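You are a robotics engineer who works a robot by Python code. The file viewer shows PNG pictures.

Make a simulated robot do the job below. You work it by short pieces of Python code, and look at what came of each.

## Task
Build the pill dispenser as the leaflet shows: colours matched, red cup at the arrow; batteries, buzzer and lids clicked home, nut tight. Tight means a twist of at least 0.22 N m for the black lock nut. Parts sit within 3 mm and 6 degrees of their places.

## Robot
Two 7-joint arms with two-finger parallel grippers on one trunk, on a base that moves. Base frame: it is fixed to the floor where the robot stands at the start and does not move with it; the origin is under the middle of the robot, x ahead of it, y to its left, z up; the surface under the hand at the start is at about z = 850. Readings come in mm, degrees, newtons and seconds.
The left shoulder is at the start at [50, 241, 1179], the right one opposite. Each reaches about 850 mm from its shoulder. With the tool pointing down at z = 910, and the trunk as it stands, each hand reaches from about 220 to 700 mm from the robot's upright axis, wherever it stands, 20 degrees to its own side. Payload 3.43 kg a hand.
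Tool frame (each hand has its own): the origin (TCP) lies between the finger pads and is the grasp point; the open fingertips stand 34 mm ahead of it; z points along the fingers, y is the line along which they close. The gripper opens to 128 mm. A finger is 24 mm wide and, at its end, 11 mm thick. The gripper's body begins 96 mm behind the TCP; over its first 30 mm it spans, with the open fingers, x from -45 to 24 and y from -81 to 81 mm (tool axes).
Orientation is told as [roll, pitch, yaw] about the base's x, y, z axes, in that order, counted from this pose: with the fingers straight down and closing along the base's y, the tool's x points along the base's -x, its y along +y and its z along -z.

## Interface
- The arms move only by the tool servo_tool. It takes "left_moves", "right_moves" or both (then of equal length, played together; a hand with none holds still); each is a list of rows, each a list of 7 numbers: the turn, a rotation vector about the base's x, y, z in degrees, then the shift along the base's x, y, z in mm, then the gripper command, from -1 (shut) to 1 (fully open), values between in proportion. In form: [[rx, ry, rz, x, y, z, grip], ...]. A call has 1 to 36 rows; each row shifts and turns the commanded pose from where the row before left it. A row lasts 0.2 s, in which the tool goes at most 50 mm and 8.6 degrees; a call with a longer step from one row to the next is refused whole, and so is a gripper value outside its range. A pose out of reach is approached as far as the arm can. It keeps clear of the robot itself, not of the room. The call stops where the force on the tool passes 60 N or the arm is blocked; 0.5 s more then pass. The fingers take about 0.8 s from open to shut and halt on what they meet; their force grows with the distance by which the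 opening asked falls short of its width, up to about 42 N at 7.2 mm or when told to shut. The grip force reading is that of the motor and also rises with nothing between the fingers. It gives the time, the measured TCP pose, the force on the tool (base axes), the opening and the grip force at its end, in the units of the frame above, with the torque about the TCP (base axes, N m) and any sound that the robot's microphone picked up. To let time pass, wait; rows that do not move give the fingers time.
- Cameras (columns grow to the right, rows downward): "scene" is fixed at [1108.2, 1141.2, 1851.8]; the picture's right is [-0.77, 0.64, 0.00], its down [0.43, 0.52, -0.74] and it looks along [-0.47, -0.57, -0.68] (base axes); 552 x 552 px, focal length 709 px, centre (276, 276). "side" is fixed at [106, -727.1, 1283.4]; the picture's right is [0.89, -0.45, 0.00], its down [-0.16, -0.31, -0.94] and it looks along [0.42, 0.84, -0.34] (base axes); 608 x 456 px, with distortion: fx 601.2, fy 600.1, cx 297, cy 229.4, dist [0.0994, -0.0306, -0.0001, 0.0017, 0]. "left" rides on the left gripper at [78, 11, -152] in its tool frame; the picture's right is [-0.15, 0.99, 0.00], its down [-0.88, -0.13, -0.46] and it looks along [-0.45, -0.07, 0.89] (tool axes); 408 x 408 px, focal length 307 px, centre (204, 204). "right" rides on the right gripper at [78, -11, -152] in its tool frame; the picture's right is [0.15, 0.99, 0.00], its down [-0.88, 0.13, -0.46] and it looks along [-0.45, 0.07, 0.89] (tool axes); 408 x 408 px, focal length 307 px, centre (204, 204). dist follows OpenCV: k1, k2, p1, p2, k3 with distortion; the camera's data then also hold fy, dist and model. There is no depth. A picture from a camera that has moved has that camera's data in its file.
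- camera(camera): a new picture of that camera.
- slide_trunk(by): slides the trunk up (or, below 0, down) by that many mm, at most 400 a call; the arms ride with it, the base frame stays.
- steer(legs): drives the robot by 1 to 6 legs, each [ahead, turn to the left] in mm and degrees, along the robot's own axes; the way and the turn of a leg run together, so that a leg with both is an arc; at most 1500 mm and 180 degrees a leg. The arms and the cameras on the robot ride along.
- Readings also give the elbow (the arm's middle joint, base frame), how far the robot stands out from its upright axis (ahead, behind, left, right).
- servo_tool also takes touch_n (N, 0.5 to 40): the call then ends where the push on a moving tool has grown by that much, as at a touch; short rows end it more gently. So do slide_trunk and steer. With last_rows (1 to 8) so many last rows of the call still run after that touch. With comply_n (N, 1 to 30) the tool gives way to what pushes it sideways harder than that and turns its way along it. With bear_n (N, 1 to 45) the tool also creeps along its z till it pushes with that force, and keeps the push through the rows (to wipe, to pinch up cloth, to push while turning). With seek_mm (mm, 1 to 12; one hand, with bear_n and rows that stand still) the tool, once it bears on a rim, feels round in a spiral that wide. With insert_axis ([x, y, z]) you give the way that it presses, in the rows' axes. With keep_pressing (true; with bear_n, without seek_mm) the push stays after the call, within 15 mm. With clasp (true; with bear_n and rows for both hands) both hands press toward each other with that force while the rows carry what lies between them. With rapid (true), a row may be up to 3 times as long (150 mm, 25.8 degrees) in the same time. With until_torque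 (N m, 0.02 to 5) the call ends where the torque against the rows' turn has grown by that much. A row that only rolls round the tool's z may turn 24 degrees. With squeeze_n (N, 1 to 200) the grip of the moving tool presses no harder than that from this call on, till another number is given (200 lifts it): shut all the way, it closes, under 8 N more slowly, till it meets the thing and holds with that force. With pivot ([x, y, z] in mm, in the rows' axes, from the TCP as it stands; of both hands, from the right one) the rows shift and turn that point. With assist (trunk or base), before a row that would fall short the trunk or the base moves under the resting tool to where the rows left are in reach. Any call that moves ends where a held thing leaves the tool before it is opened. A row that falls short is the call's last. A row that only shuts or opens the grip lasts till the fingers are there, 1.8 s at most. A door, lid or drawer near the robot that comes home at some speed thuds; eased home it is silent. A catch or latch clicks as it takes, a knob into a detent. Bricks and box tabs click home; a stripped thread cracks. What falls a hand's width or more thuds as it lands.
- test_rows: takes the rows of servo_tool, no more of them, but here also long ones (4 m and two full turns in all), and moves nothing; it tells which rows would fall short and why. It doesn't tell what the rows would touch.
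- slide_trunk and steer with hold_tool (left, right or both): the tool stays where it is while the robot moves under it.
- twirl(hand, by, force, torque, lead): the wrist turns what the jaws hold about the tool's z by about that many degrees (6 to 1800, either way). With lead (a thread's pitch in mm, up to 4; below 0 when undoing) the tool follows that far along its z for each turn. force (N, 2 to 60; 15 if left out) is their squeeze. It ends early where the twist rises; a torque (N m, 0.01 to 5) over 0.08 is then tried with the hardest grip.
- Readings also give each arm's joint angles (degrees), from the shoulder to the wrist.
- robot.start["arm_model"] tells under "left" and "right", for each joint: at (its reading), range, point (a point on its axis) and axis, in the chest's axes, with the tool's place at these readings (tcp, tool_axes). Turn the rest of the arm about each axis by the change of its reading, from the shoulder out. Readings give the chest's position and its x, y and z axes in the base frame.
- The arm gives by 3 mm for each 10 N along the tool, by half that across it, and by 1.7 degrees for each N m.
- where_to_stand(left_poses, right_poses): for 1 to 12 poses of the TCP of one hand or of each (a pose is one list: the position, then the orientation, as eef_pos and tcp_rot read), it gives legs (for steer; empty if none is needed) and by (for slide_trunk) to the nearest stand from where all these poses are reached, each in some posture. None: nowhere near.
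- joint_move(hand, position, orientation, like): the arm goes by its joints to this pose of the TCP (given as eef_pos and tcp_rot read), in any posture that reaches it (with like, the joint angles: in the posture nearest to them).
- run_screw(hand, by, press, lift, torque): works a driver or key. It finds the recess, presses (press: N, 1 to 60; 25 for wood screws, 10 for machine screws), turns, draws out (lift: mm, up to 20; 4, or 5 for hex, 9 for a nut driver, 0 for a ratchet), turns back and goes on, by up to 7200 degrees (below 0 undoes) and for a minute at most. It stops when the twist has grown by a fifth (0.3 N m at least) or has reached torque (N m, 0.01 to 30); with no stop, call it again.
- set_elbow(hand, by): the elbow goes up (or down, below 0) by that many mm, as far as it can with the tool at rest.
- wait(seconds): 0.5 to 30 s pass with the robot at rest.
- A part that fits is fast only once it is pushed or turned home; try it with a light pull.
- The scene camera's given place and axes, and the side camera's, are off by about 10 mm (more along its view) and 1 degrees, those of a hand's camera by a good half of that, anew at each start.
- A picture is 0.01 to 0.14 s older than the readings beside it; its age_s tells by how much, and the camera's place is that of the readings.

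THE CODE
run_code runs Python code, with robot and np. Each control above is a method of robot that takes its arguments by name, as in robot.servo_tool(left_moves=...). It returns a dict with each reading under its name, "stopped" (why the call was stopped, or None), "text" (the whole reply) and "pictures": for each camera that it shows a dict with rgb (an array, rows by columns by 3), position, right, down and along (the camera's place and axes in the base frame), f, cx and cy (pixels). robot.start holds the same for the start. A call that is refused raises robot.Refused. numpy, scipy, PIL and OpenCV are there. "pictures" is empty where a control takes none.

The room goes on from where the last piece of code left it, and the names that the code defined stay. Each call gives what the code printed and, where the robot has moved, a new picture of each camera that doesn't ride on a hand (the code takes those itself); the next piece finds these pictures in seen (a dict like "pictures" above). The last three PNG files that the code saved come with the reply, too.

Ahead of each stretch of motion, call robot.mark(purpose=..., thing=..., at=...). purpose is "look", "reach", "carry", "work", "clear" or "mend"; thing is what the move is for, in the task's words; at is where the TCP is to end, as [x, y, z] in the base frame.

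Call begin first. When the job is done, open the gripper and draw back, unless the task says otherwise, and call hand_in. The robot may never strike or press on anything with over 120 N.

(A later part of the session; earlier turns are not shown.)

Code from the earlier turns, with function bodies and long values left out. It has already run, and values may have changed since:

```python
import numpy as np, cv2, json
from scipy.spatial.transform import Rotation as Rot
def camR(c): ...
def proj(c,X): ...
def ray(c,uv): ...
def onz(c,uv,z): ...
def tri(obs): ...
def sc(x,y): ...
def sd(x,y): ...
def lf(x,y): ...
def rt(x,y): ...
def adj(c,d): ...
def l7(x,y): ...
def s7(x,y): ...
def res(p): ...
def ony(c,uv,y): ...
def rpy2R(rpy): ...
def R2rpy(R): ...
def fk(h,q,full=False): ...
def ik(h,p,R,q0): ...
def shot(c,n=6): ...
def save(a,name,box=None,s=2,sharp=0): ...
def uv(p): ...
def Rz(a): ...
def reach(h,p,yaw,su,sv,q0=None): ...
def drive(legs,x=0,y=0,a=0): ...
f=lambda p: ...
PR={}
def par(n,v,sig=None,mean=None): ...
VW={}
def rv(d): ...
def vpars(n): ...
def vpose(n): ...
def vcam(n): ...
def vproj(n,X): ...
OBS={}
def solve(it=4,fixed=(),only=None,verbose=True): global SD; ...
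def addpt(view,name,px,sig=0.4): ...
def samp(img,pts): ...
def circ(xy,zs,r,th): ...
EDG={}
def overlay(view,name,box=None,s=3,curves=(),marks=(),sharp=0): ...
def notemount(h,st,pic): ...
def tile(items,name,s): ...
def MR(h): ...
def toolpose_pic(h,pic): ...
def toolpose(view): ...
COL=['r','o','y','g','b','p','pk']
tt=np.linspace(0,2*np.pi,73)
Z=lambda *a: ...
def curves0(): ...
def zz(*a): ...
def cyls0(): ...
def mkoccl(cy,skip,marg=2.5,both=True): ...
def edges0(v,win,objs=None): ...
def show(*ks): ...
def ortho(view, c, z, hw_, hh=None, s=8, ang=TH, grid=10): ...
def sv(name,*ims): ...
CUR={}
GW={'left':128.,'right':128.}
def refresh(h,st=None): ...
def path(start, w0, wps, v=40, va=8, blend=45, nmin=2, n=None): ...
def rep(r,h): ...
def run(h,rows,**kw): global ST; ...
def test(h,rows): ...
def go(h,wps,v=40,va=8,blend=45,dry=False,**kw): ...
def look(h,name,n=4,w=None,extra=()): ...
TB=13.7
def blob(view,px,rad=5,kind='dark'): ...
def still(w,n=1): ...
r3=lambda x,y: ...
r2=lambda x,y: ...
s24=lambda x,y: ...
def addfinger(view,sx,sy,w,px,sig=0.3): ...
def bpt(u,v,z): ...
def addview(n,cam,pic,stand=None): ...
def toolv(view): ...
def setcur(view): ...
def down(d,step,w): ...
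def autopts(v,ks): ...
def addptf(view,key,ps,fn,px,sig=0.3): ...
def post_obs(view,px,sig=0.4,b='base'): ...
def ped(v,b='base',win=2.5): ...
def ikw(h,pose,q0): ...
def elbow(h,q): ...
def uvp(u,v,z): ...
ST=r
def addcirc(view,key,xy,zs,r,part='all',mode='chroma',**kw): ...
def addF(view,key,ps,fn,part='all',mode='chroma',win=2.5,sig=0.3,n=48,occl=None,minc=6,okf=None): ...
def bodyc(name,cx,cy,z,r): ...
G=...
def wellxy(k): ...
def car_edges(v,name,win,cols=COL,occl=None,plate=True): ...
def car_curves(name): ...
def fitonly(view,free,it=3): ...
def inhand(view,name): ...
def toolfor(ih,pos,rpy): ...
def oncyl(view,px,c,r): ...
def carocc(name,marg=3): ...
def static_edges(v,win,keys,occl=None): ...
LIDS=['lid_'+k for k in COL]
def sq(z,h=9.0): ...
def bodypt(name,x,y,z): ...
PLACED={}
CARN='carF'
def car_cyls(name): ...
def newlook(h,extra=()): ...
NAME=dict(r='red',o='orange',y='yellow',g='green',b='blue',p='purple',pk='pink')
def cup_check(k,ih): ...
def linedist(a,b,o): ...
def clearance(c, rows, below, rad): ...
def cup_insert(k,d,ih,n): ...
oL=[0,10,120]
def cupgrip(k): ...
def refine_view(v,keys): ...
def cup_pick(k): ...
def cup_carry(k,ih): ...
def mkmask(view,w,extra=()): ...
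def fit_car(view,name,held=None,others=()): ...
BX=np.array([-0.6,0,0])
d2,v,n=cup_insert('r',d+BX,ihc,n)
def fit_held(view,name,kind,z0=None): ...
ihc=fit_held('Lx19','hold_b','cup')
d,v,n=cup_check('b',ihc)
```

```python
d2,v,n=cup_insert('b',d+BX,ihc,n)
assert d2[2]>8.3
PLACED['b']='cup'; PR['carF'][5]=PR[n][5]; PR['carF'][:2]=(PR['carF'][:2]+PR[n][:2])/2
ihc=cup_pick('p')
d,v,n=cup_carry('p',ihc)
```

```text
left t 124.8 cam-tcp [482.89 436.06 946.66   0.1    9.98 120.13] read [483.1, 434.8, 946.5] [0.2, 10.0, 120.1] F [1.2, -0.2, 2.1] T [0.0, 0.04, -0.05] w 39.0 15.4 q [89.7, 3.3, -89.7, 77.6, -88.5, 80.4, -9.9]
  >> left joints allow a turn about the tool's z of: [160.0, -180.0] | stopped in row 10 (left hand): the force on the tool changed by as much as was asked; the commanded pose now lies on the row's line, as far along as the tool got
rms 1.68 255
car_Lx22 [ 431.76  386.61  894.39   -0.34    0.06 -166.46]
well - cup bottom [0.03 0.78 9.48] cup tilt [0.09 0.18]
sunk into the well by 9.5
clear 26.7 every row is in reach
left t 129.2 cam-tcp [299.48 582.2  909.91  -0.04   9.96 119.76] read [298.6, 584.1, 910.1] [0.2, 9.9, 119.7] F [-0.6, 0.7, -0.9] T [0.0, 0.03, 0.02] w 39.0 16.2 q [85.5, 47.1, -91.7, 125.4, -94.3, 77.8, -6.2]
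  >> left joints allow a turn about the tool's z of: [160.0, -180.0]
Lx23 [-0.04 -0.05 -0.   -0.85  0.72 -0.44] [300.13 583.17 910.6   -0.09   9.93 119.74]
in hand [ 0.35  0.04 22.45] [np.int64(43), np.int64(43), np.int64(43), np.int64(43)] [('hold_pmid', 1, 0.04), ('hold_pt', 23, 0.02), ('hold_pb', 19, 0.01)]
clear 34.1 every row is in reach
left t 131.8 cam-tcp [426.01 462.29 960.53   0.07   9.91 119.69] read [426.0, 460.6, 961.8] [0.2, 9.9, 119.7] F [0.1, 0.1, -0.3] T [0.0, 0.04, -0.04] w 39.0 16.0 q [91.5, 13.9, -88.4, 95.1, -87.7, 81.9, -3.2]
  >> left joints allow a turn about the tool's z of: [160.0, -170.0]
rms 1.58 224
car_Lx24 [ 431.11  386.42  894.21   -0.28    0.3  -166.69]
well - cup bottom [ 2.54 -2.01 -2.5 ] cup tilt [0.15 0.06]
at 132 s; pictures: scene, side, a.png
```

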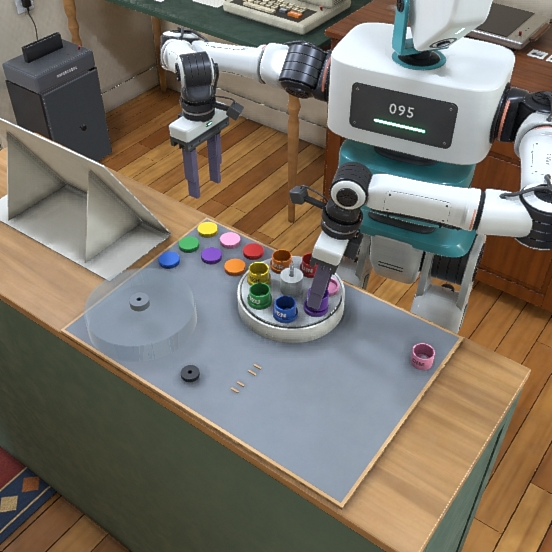

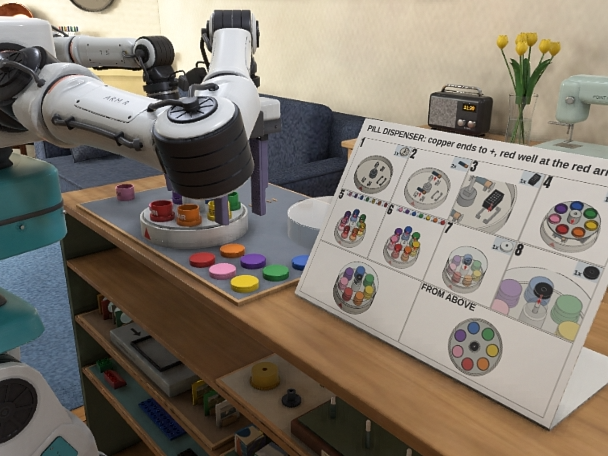

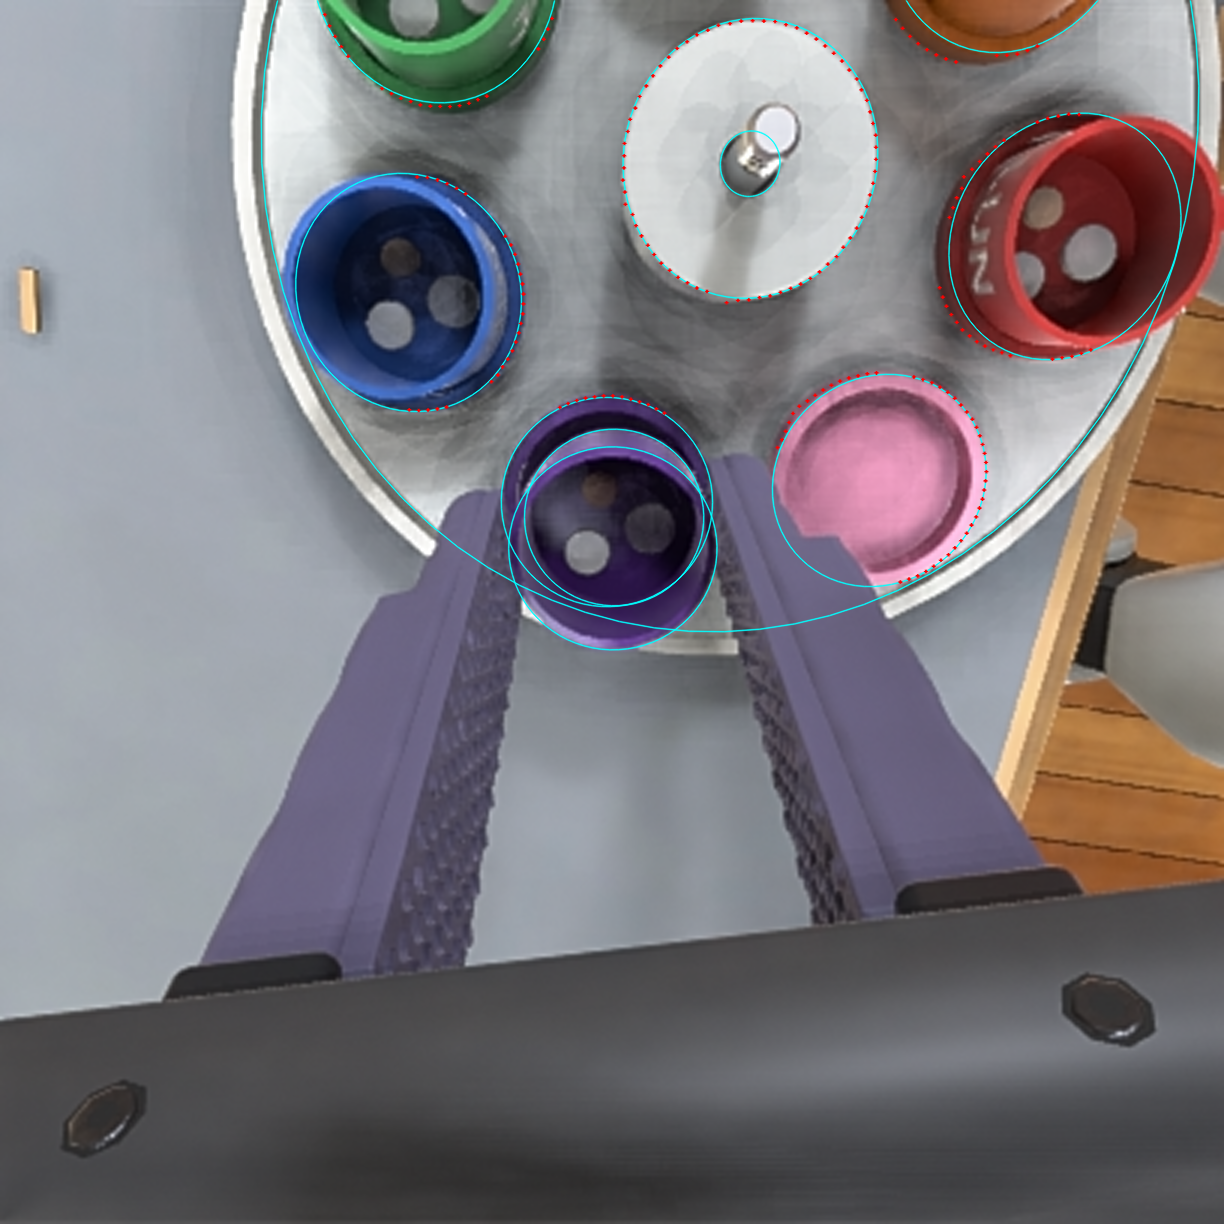

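```python
BX=np.array([-0.3,0,0])
d2,v,n=cup_insert('p',d+BX,ihc,n)
assert d2[2]>8.3
PLACED['p']='cup'; PR['carF'][5]=PR[n][5]
ihc=cup_pick('pk')
d,v,n=cup_carry('pk',ihc)
```

```text
left t 134.3 cam-tcp [427.4  459.24 948.82  -0.12  10.2  119.65] read [429.3, 460.0, 949.5] [0.0, 10.1, 119.7] F [-0.7, -0.5, 3.0] T [-0.03, 0.04, -0.02] w 39.0 16.0 q [90.2, 13.5, -89.3, 94.9, -89.2, 80.6, -3.1]
  >> left joints allow a turn about the tool's z of: [160.0, -170.0] | stopped in row 10 (left hand): the force on the tool changed by as much as was asked; the commanded pose now lies on the row's line, as far along as the tool got
rms 1.67 227
car_Lx25 [ 430.75  385.67  894.96    0.08    0.28 -166.32]
well - cup bottom [0.06 0.5  9.5 ] cup tilt [-0.16  0.23]
sunk into the well by 9.5
clear 28.2 every row is in reach
left t 139.0 cam-tcp [345.72 662.06 907.86   0.31  10.06 120.25] read [345.7, 660.9, 908.7] [0.4, 10.0, 120.3] F [-0.3, -0.2, 1.0] T [0.0, 0.02, -0.01] w 39.1 16.6 q [84.3, 50.4, -89.2, 110.0, -90.1, 78.9, -24.8]
  >> left joints allow a turn about the tool's z of: [140.0, -190.0]
Lx26 [0. 0. 0. 0. 0. 0.] [345.72 662.06 907.86   0.31  10.06 120.25]
in hand [ 2.89  0.15 20.  ] [np.int64(42), np.int64(42), np.int64(42), np.int64(1)] [('hold_pkmid', 1, 0.15), ('hold_pkt', 23, -0.02), ('hold_pkb', 18, -0.07)]
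clear 36.1 every row is in reach
left t 141.8 cam-tcp [374.29 434.16 960.67  -0.34   9.85 120.24] read [373.8, 434.6, 960.6] [-0.2, 9.9, 120.2] F [-0.4, 0.4, 0.0] T [0.0, 0.02, 0.05] w 39.2 16.2 q [91.8, 14.5, -89.0, 107.3, -89.7, 81.1, 8.9]
  >> left joints allow a turn about the tool's z of: [180.0, -160.0]
rms 1.82 185
car_Lx27 [ 431.59  385.12  895.01   -0.17    0.28 -166.26]
well - cup bottom [-1.67 -0.99 -5.15] cup tilt [-0.44 -0.5 ]
at 142 s; pictures: scene, side, a.png
```

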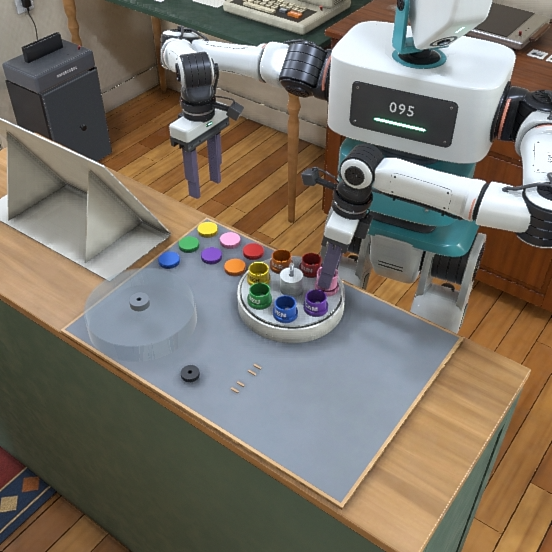

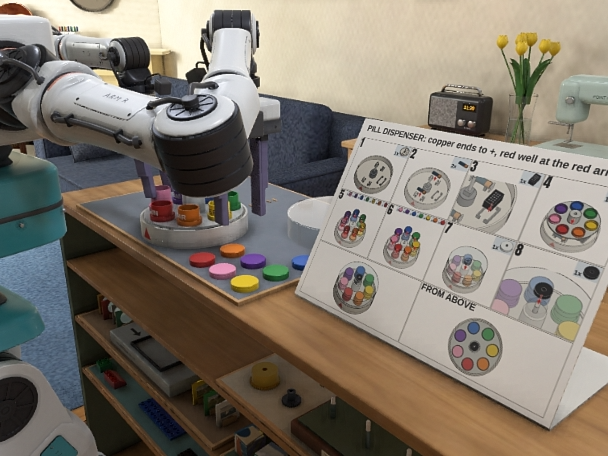

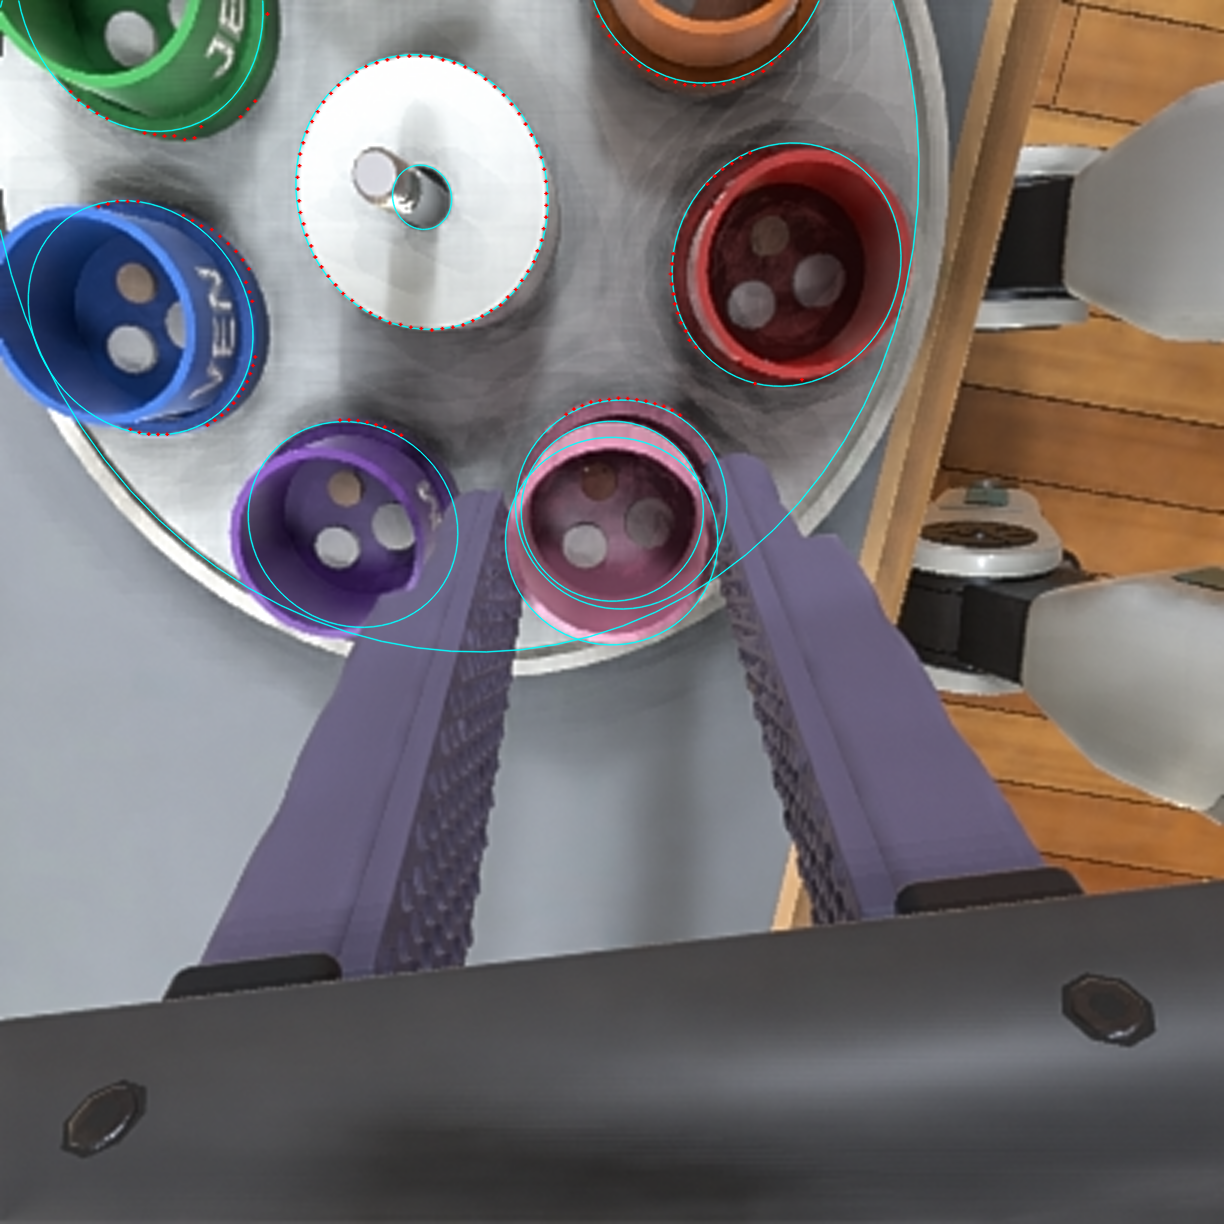

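```python
d2,v,n=cup_insert('pk',d+BX,ihc,n)
print(ST['right_joint angles'],ST['right_elbow'],ST['chest position'])
```

```text
left t 144.1 cam-tcp [371.72 433.81 947.7   -0.34  10.04 120.19] read [371.8, 432.4, 947.2] [-0.2, 10.0, 120.2] F [0.2, -0.5, 2.0] T [-0.07, -0.03, 0.04] w 39.2 16.3 q [90.5, 14.6, -90.2, 107.9, -91.5, 80.0, 9.6]
  >> left joints allow a turn about the tool's z of: [180.0, -160.0] | stopped in row 9 (left hand): the force on the tool changed by as much as was asked; the commanded pose now lies on the row's line, as far along as the tool got
rms 1.42 178
car_Lx28 [ 431.91  386.37  894.75    0.01    0.29 -165.18]
well - cup bottom [ 0.32 -0.28  7.35] cup tilt [-0.55 -0.34]
sunk into the well by 7.3
[136.5, 97.8, -117.2, 137.0, -79.6, 106.5, -37.3] [286.1, -160.9, 1155.9] [23.9, 321.4, 1178.7]
at 144 s; pictures: scene, side, a.png
```

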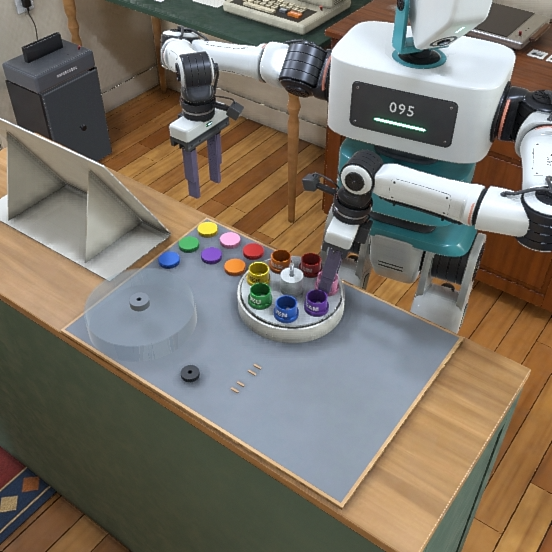

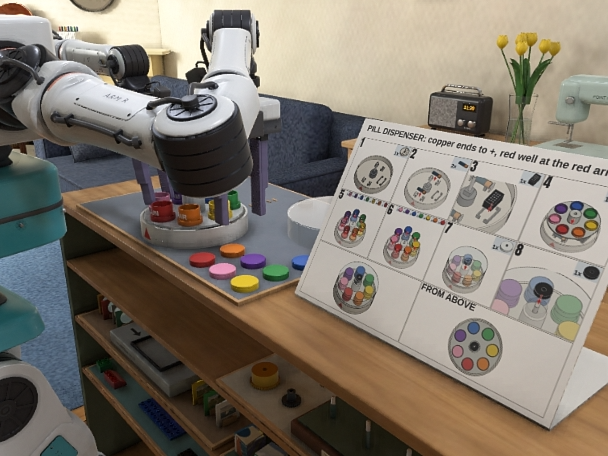

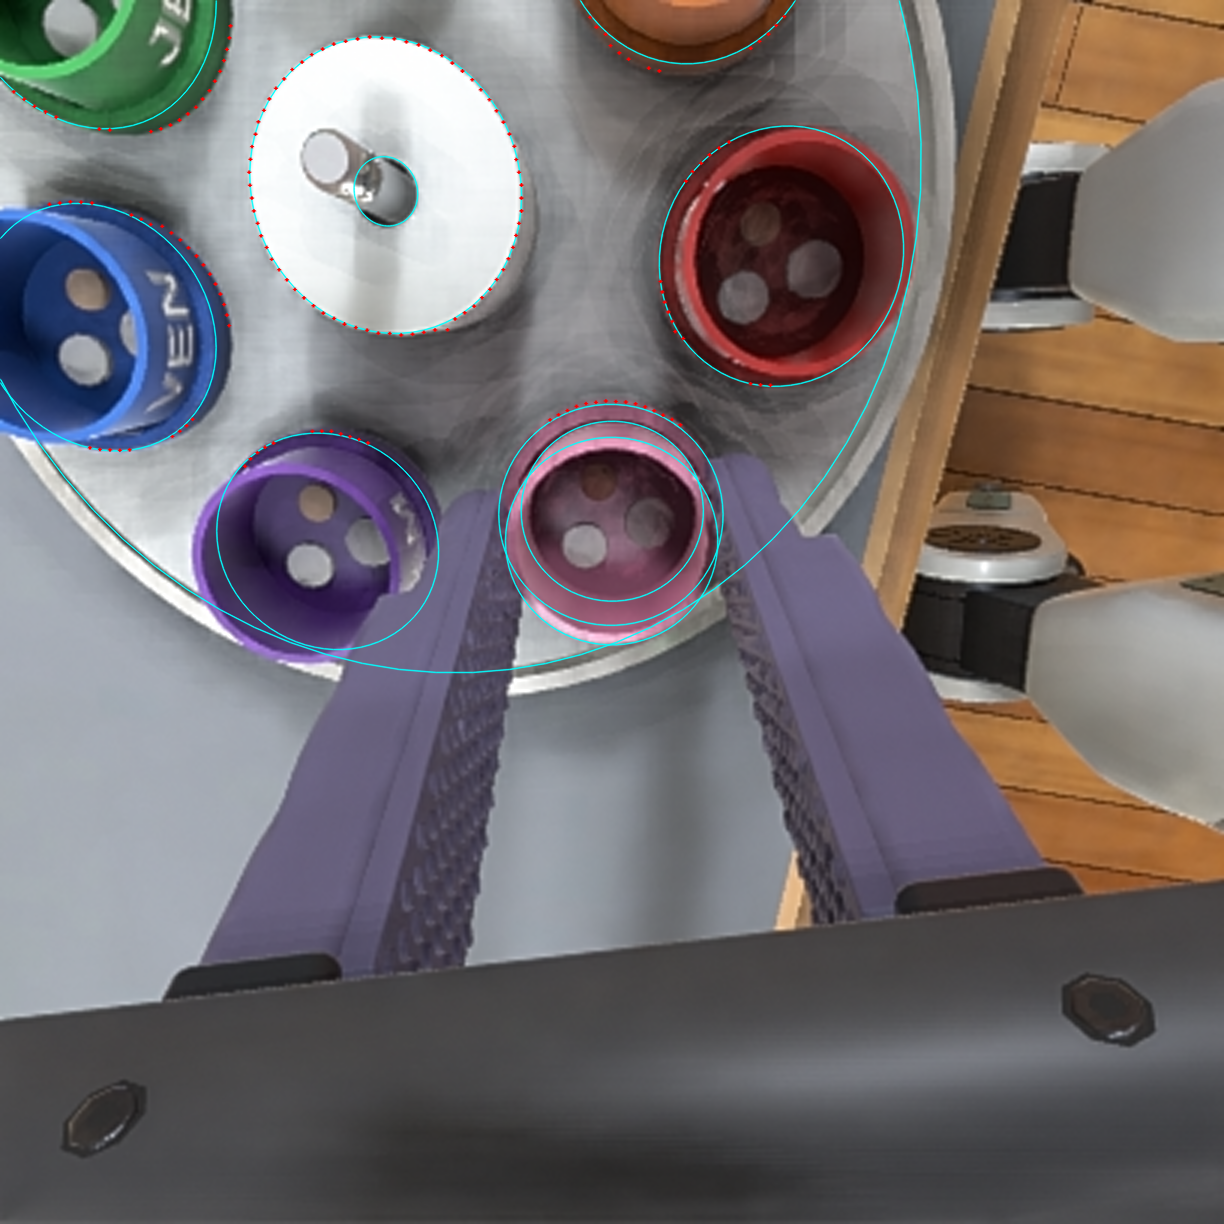

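```python
PLACED['pk']='cup'; PR['carF'][5]=PR[n][5]-0.3
def run2(rl,rr,**kw):
    global ST
    N=max(len(rl),len(rr)); pad=lambda r:r+[[0,0,0,0,0,0,r[-1][6]]]*(N-len(r)); rl,rr=pad(rl),pad(rr)
    t=robot.test_rows(left_moves=rl,right_moves=rr)['text']; print(t); assert 'every row' in t
    r=robot.servo_tool(left_moves=rl,right_moves=rr,**kw); ST=r
    for h,rw in(('left',rl),('right',rr)): GW[h]=(rw[-1][6]+1)*64; refresh(h,r); rep(r,h)
    return r
c=CUR['left'].copy(); WL=uvp(490,610,1010)
rl=still(49)+path(c,49,[[c[0],c[1],995,*oL,49],[*WL,*oL,49]],v=34,blend=24)
oR=[0,0,TB-90]; cr=refresh('right').copy(); HL=np.r_[PR['lid_y'],915]
rr=still(58,2)+path(cr,58,[[*HL,*oR,53]],v=22)
robot.mark(purpose='reach',thing='yellow lid',at=[float(HL[0]),float(HL[1]),894.5])
r=run2(rl,rr)
v=newlook('right'); refine_view(v,LIDS)
overlay(v,'a.png',None,3,curves0())
addview('scene6','scene',shot('scene',4)); addview('side6','side',shot('side',4))
save(VW['scene6']['pic']['rgb'],'b.png',(228,240,353,350),9,0.3)
```

```text
every row is in reach
left t 147.6 cam-tcp [ 332.06  709.66 1007.83    0.3     9.76  119.73] read [331.2, 707.8, 1006.8] [0.4, 9.9, 119.8] F [0.1, 0.2, 0.1] T [0.0, -0.01, 0.0] w 48.9 0.1 q [93.1, 56.1, -82.5, 107.7, -79.7, 91.0, -31.8]
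  >> left joints allow a turn about the tool's z of: [140.0, -200.0] | right joints allow a turn about the tool's z of: [210.0, -130.0]
right t 147.6 cam-tcp [419.84  92.3  915.72   0.07   0.39 -76.2 ] read [419.3, 92.1, 914.2] [0.1, 0.2, -76.3] F [0.1, 0.3, 0.1] T [0.01, 0.0, 0.0] w 54.1 0.0 q [119.8, 100.1, -124.1, 138.1, -96.9, 90.3, -40.1]
  >> left joints allow a turn about the tool's z of: [140.0, -200.0] | right joints allow a turn about the tool's z of: [210.0, -130.0]
Rx29 [-0.04  0.02  0.05 -0.41  0.4   0.62] [419.78  91.47 915.4    0.12   0.36 -76.24]
at 148 s; pictures: scene, side, a.png, b.png
```

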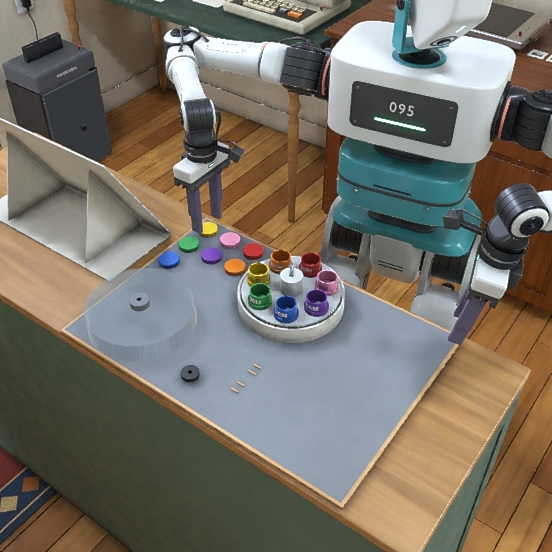

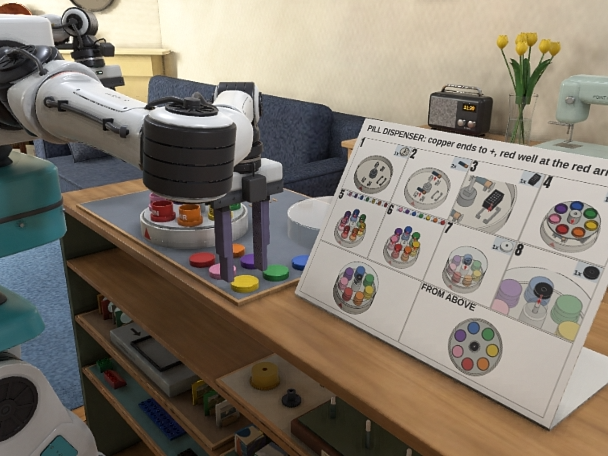

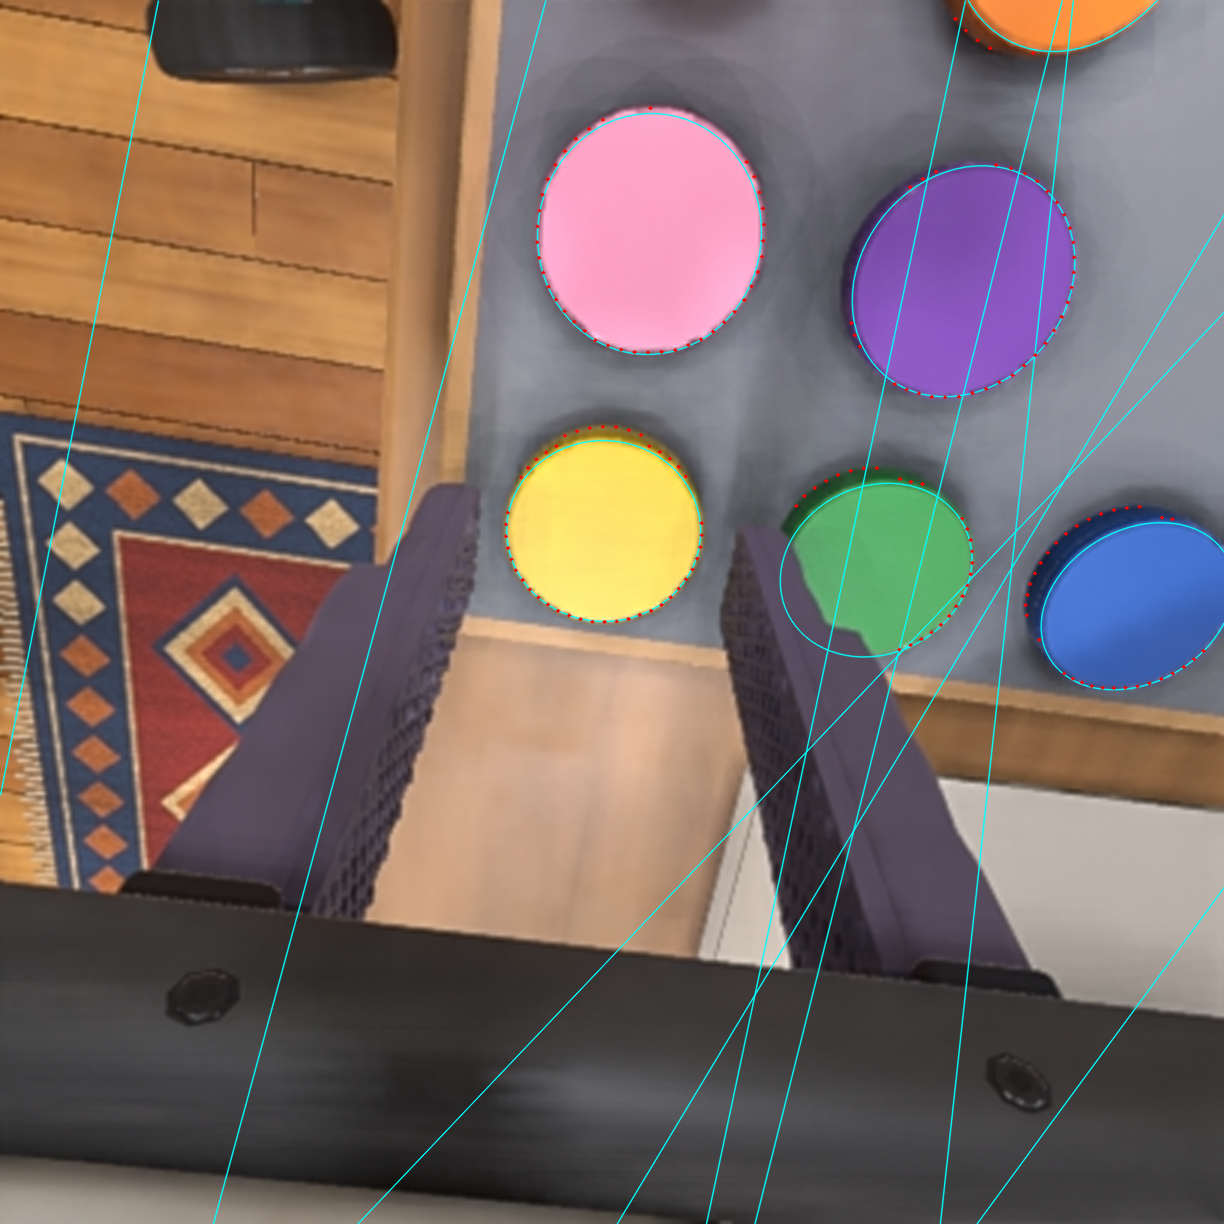

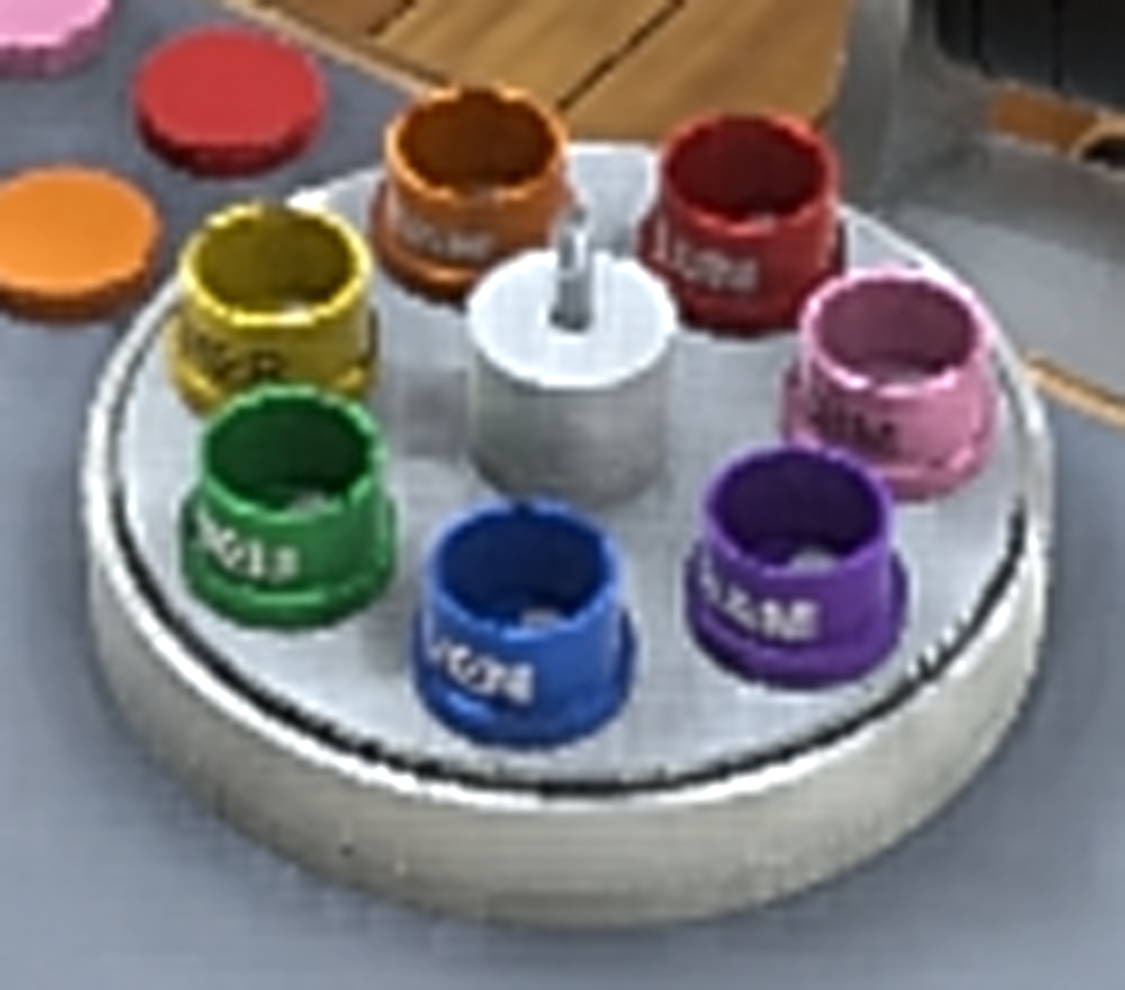

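```python
print(PR['p_corner'],zz('h_lid'))
ZG=894.6
def lid_grip(k):
    g=np.r_[PR['lid_'+k],ZG]
    rows=path(CUR['right'],GW['right'],[[*g,*oR,52]],v=12)+still(0)
    r=run('right',rows,squeeze_n=35); assert 41<r['right_grip_width']<45.5
    v=newlook('right'); refine_view(v,['lid_'+j for j in COL if PLACED[j]!='lid' and j!=k]); ih=fit_held(v,'hl_'+k,'lid')
    overlay(v,'b.png',(120,110,290,260),7,[bodyc('hl_'+k,0,0,0,G['rl']-0.1)(tt),bodyc('hl_'+k,0,0,-10,G['rl']-0.1)(tt)]); return ih
ihl=lid_grip('y')
```

```text
[389.66  47.64 856.04] 868.9814010914695
right t 149.5 cam-tcp [419.25  93.3  894.44  -0.22  -0.26 -76.22] read [418.5, 92.2, 893.6] [-0.1, -0.4, -76.3] F [-0.5, 0.3, 0.5] T [0.0, 0.0, 0.0] w 44.2 32.7 q [114.3, 98.4, -125.1, 137.5, -100.6, 85.6, -38.9]
  >> right joints allow a turn about the tool's z of: [210.0, -130.0]
Rx30 [-0.06 -0.02 -0.02 -0.69  0.95  0.45] [419.03  91.9  894.57  -0.24  -0.33 -76.22]
in hand [-0.74 -0.11 25.67] [np.int64(32), np.int64(29), np.int64(17), np.int64(31)] [('hl_ymid', 1, -0.11), ('hl_yt', 25, 0.09), ('hl_yb', 18, 0.34)]
at 150 s; pictures: scene, side, b.png
```

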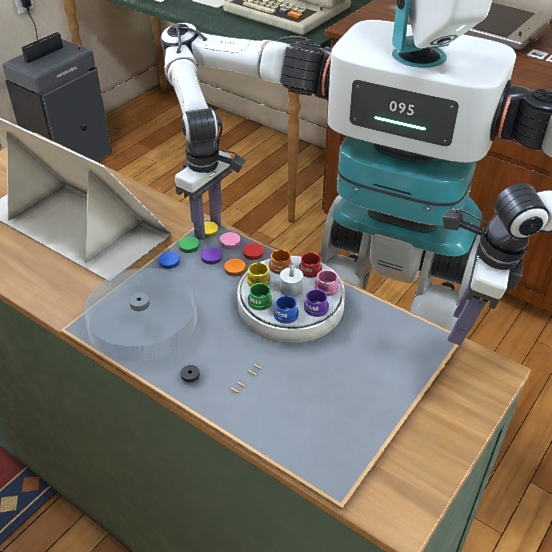

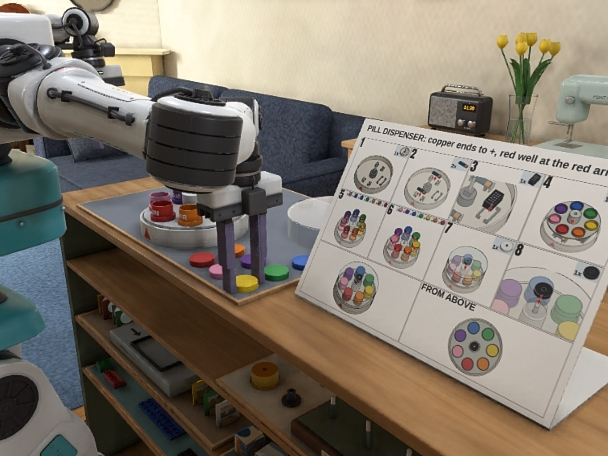

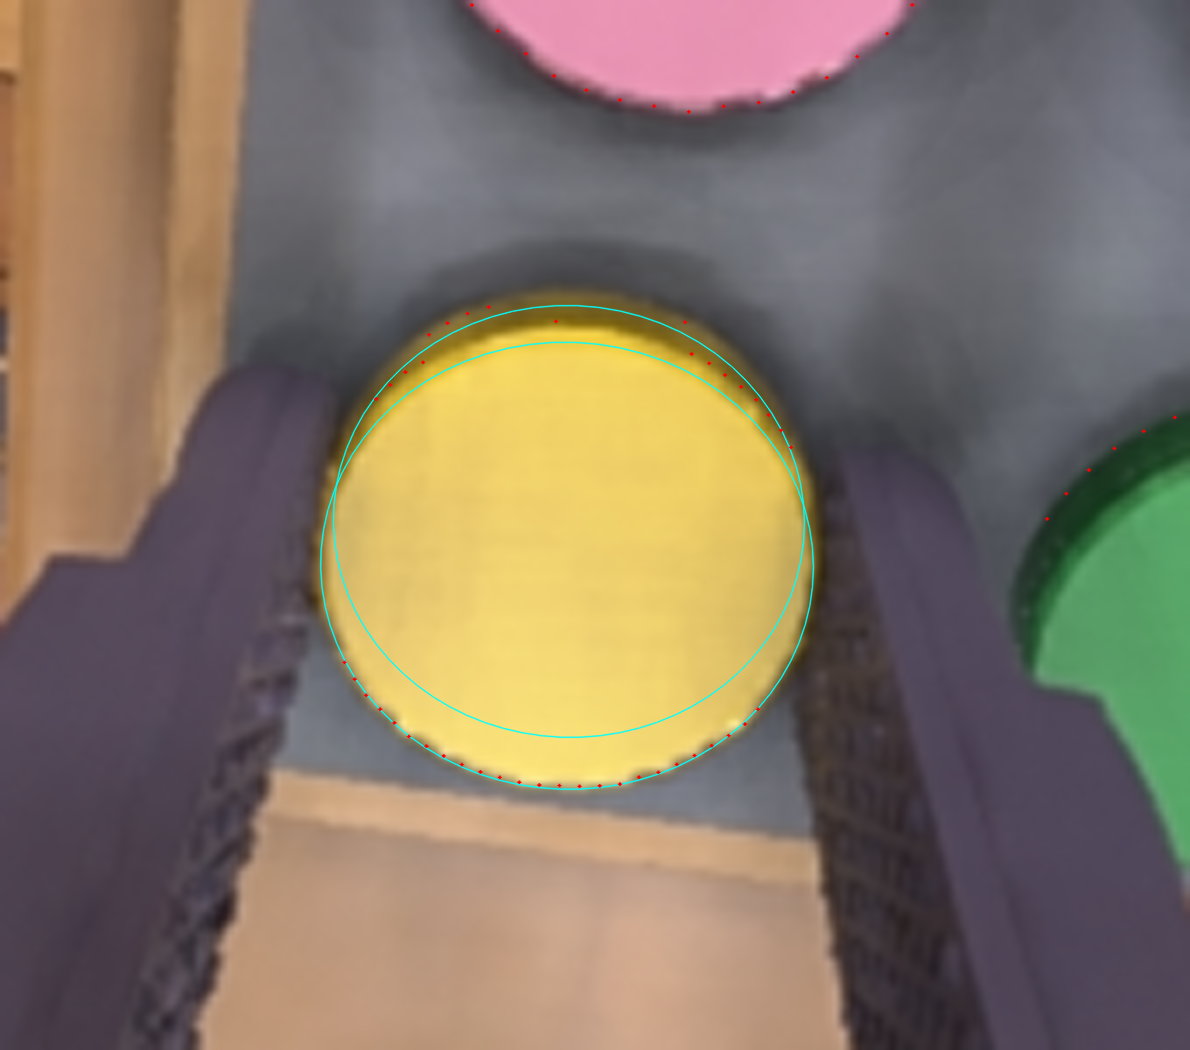

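```python
RLID=22.6
def fit_lid(view,name):
    R,p=toolv(view); z0=zz('h_lid'); c0=p+R[:,2]*(z0-p[2])/R[2,2]; ex=R[:,0]
    mine=lambda k:k[0]==view and isinstance(k[1],str) and k[1].startswith(name)
    for k in [k for k in OBS if mine(k)]: OBS.pop(k); EDG.pop(k,None)
    def once(dx):
        par(name,[*(c0+dx*ex),0,0,0],[5,5,0.3,0.02,0.02,0.02])
        OBS[(view,name+'mid')]=([name],lambda:np.array([(PR[name][:3]-p)@R[:,1]/0.3]),1.0)
        for win in(4,3,2):
            addF(view,name+'t',[name],bodyc(name,0,0,0,RLID),'far',win=win,n=72); addF(view,name+'n',[name],bodyc(name,0,0,0,RLID),'near','bright',win=win,n=72,minc=10)
            solve(2,fixed={n for n in PR if n!=name},only=mine,verbose=False)
        return int(sum((np.abs(OBS[k][1]())<2).sum() for k in OBS if mine(k)))
    ds=[0,2,-2]; sc_=[once(x) for x in ds]; once(ds[int(np.argmax(sc_))])
    ih=inhand(view,name); res=[(k[1],len(OBS[k][1]()),float(np.round(np.median(OBS[k][1]())*0.3,2))) for k in OBS if mine(k)]
    print('in hand',ih[1],sc_,res); assert len(res)==3; return ih
ihl=fit_lid('Rx30','hl_y')
CT=31.3  # cup top above the carousel's origin
def lid_check(k,ih):
    v=newlook('right'); R,p=toolv(v); top=p+R@ih[1]; ax=(R@ih[0])[:,2]; bot=top-10*ax
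    n='car_'+v; held=(top[:2],RLID+0.5,bot[2]-1,top[2]); fit_car(v,n,held=held)
    w=bodypt(n,*wellxy(k),CT); d=w-bot; print('cup top - lid bottom',d,'lid tilt',np.degrees(ax[:2])); setcur(v)
    par('hc_'+v,[*top,*Rot.from_matrix(R@ih[0]).as_euler('xyz',degrees=True)])
    overlay(v,'a.png',None,3,[bodyc(n,*wellxy(j),CT,20)(tt) for j in COL]+car_curves(n)[7:]+[bodyc('hc_'+v,0,0,0,RLID)(tt)])
    return d,v,n
def lid_carry(k,ih):
    c=CUR['right'].copy(); top=bodypt(CARN,*wellxy(k),CT+10+5)
    Rl=rpy2R(oR)@ih[0]; ax=Rl[:,2]; Q=Rot.from_rotvec(np.cross(ax,[0,0,1])).as_matrix(); Rt=Q@rpy2R(oR); o=list(R2rpy(Rt))
    T=np.r_[top-Rt@ih[1],o]
    robot.mark(purpose='carry',thing=NAME[k]+' lid',at=[float(T[0]),float(T[1]),float(T[2]-13)])
    zt=1022 if linedist(c[:2],T[:2],PR['base'])<56 else 990
    rows=path(c,0,[[c[0],c[1],zt-5,*o,0],[T[0],T[1],zt,*o,0],[*T,0]],v=36,blend=[45,16])
    cl=clearance(c,rows,38,37); t=test('right',rows); print('clear',cl,t); assert cl>8 and 'every row' in t
    r=run('right',rows); return lid_check(k,ih)
d,v,n=lid_carry('y',ihl)
```

```text
in hand [ 0.06 -0.17 25.5 ] [47, 47, 47] [('hl_ymid', 1, -0.17), ('hl_yt', 24, -0.06), ('hl_yn', 23, -0.04)]
clear 29.1 every row is in reach
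right t 152.3 cam-tcp [462.28 324.95 966.27  -0.03  -0.26 -76.2 ] read [463.7, 323.0, 967.1] [0.0, -0.4, -76.3] F [-0.2, 0.2, -0.5] T [-0.01, -0.05, 0.0] w 44.2 32.3 q [110.3, 44.3, -109.1, 115.8, -79.0, 80.0, -11.4]
  >> right joints allow a turn about the tool's z of: [190.0, -160.0]
rms 1.74 217
car_Rx31 [ 430.49  387.06  896.31   -0.25    0.37 -165.18]
cup top - lid bottom [ 0.81 -0.18 -3.36] lid tilt [-0.18 -0.12]
at 152 s; pictures: scene, side, a.png
```

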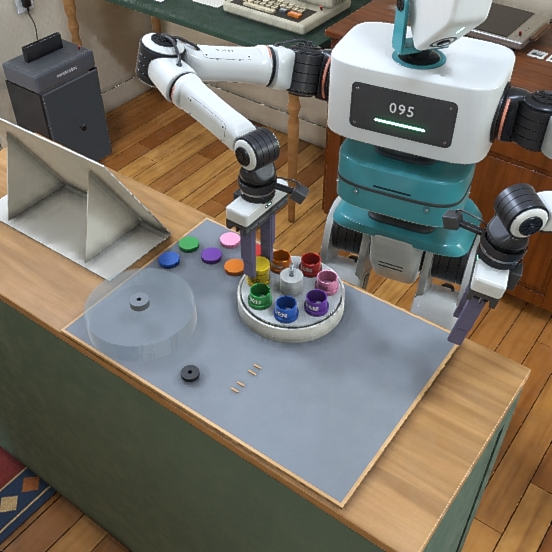

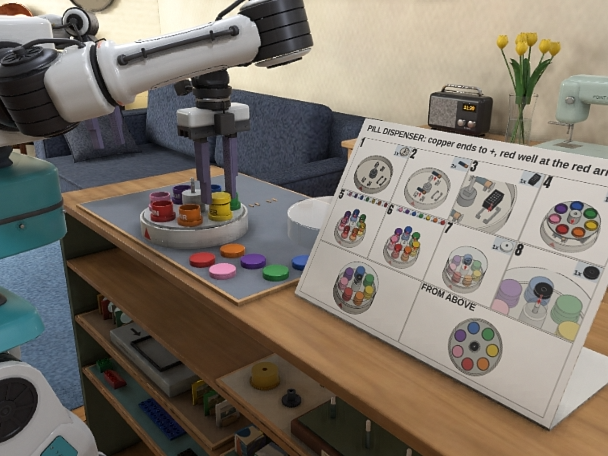

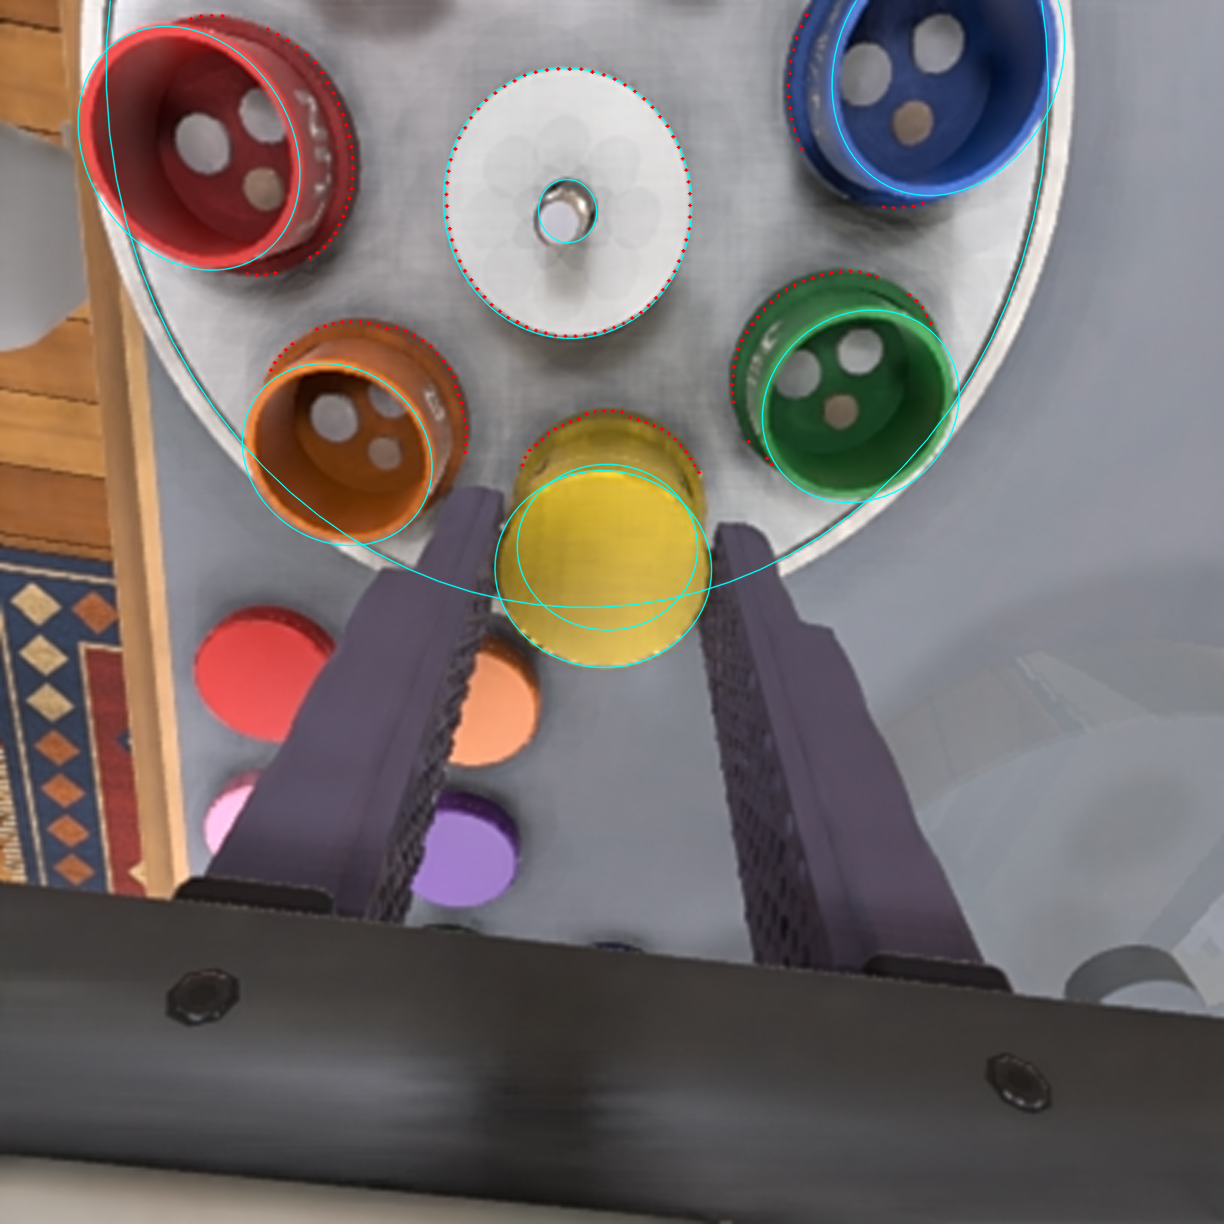

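```python
BR=np.array([-0.7,-0.3,0])
def lid_press(k,d,ih,F=16):
    c=CUR['right']; robot.mark(purpose='work',thing=NAME[k]+' lid',at=[float(c[0]+d[0]),float(c[1]+d[1]),float(c[2]+d[2]-8)])
    dz=min(0,d[2]+2.5)
    rows=[[0,0,0,float(d[0]*0.6),float(d[1]*0.6),float(dz*0.4),-1],[0,0,0,float(d[0]*0.4),float(d[1]*0.4),float(dz*0.6),-1]]+down(26,2.2,0)
    r=run('right',rows,touch_n=F)
    d2,v,n=lid_check(k,ih); print('lid is down over the cup by',d2[2].round(1)); return d2,v,n,r
d2,v,n,r=lid_press('y',d+BR,ihl)
```

```text
right t 155.3 cam-tcp [463.16 324.78 954.44   0.17  -0.71 -76.45] read [463.2, 325.0, 954.1] [0.3, -0.9, -76.4] F [-0.4, -0.8, 3.8] T [-0.1, -0.03, 0.0] w 44.2 32.2 q [108.8, 43.9, -109.7, 115.8, -81.0, 79.2, -10.7]
  >> right joints allow a turn about the tool's z of: [190.0, -160.0] | heard: snap | stopped in row 13 (right hand): the force on the tool changed by as much as was asked; the commanded pose now lies on the row's line, as far along as the tool got
rms 2.11 197
car_Rx32 [ 430.8   387.14  896.95   -0.79    0.38 -165.18]
cup top - lid bottom [0.11 0.03 8.47] lid tilt [-0.49  0.27]
lid is down over the cup by 8.5
at 155 s; pictures: scene, side, a.png
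```

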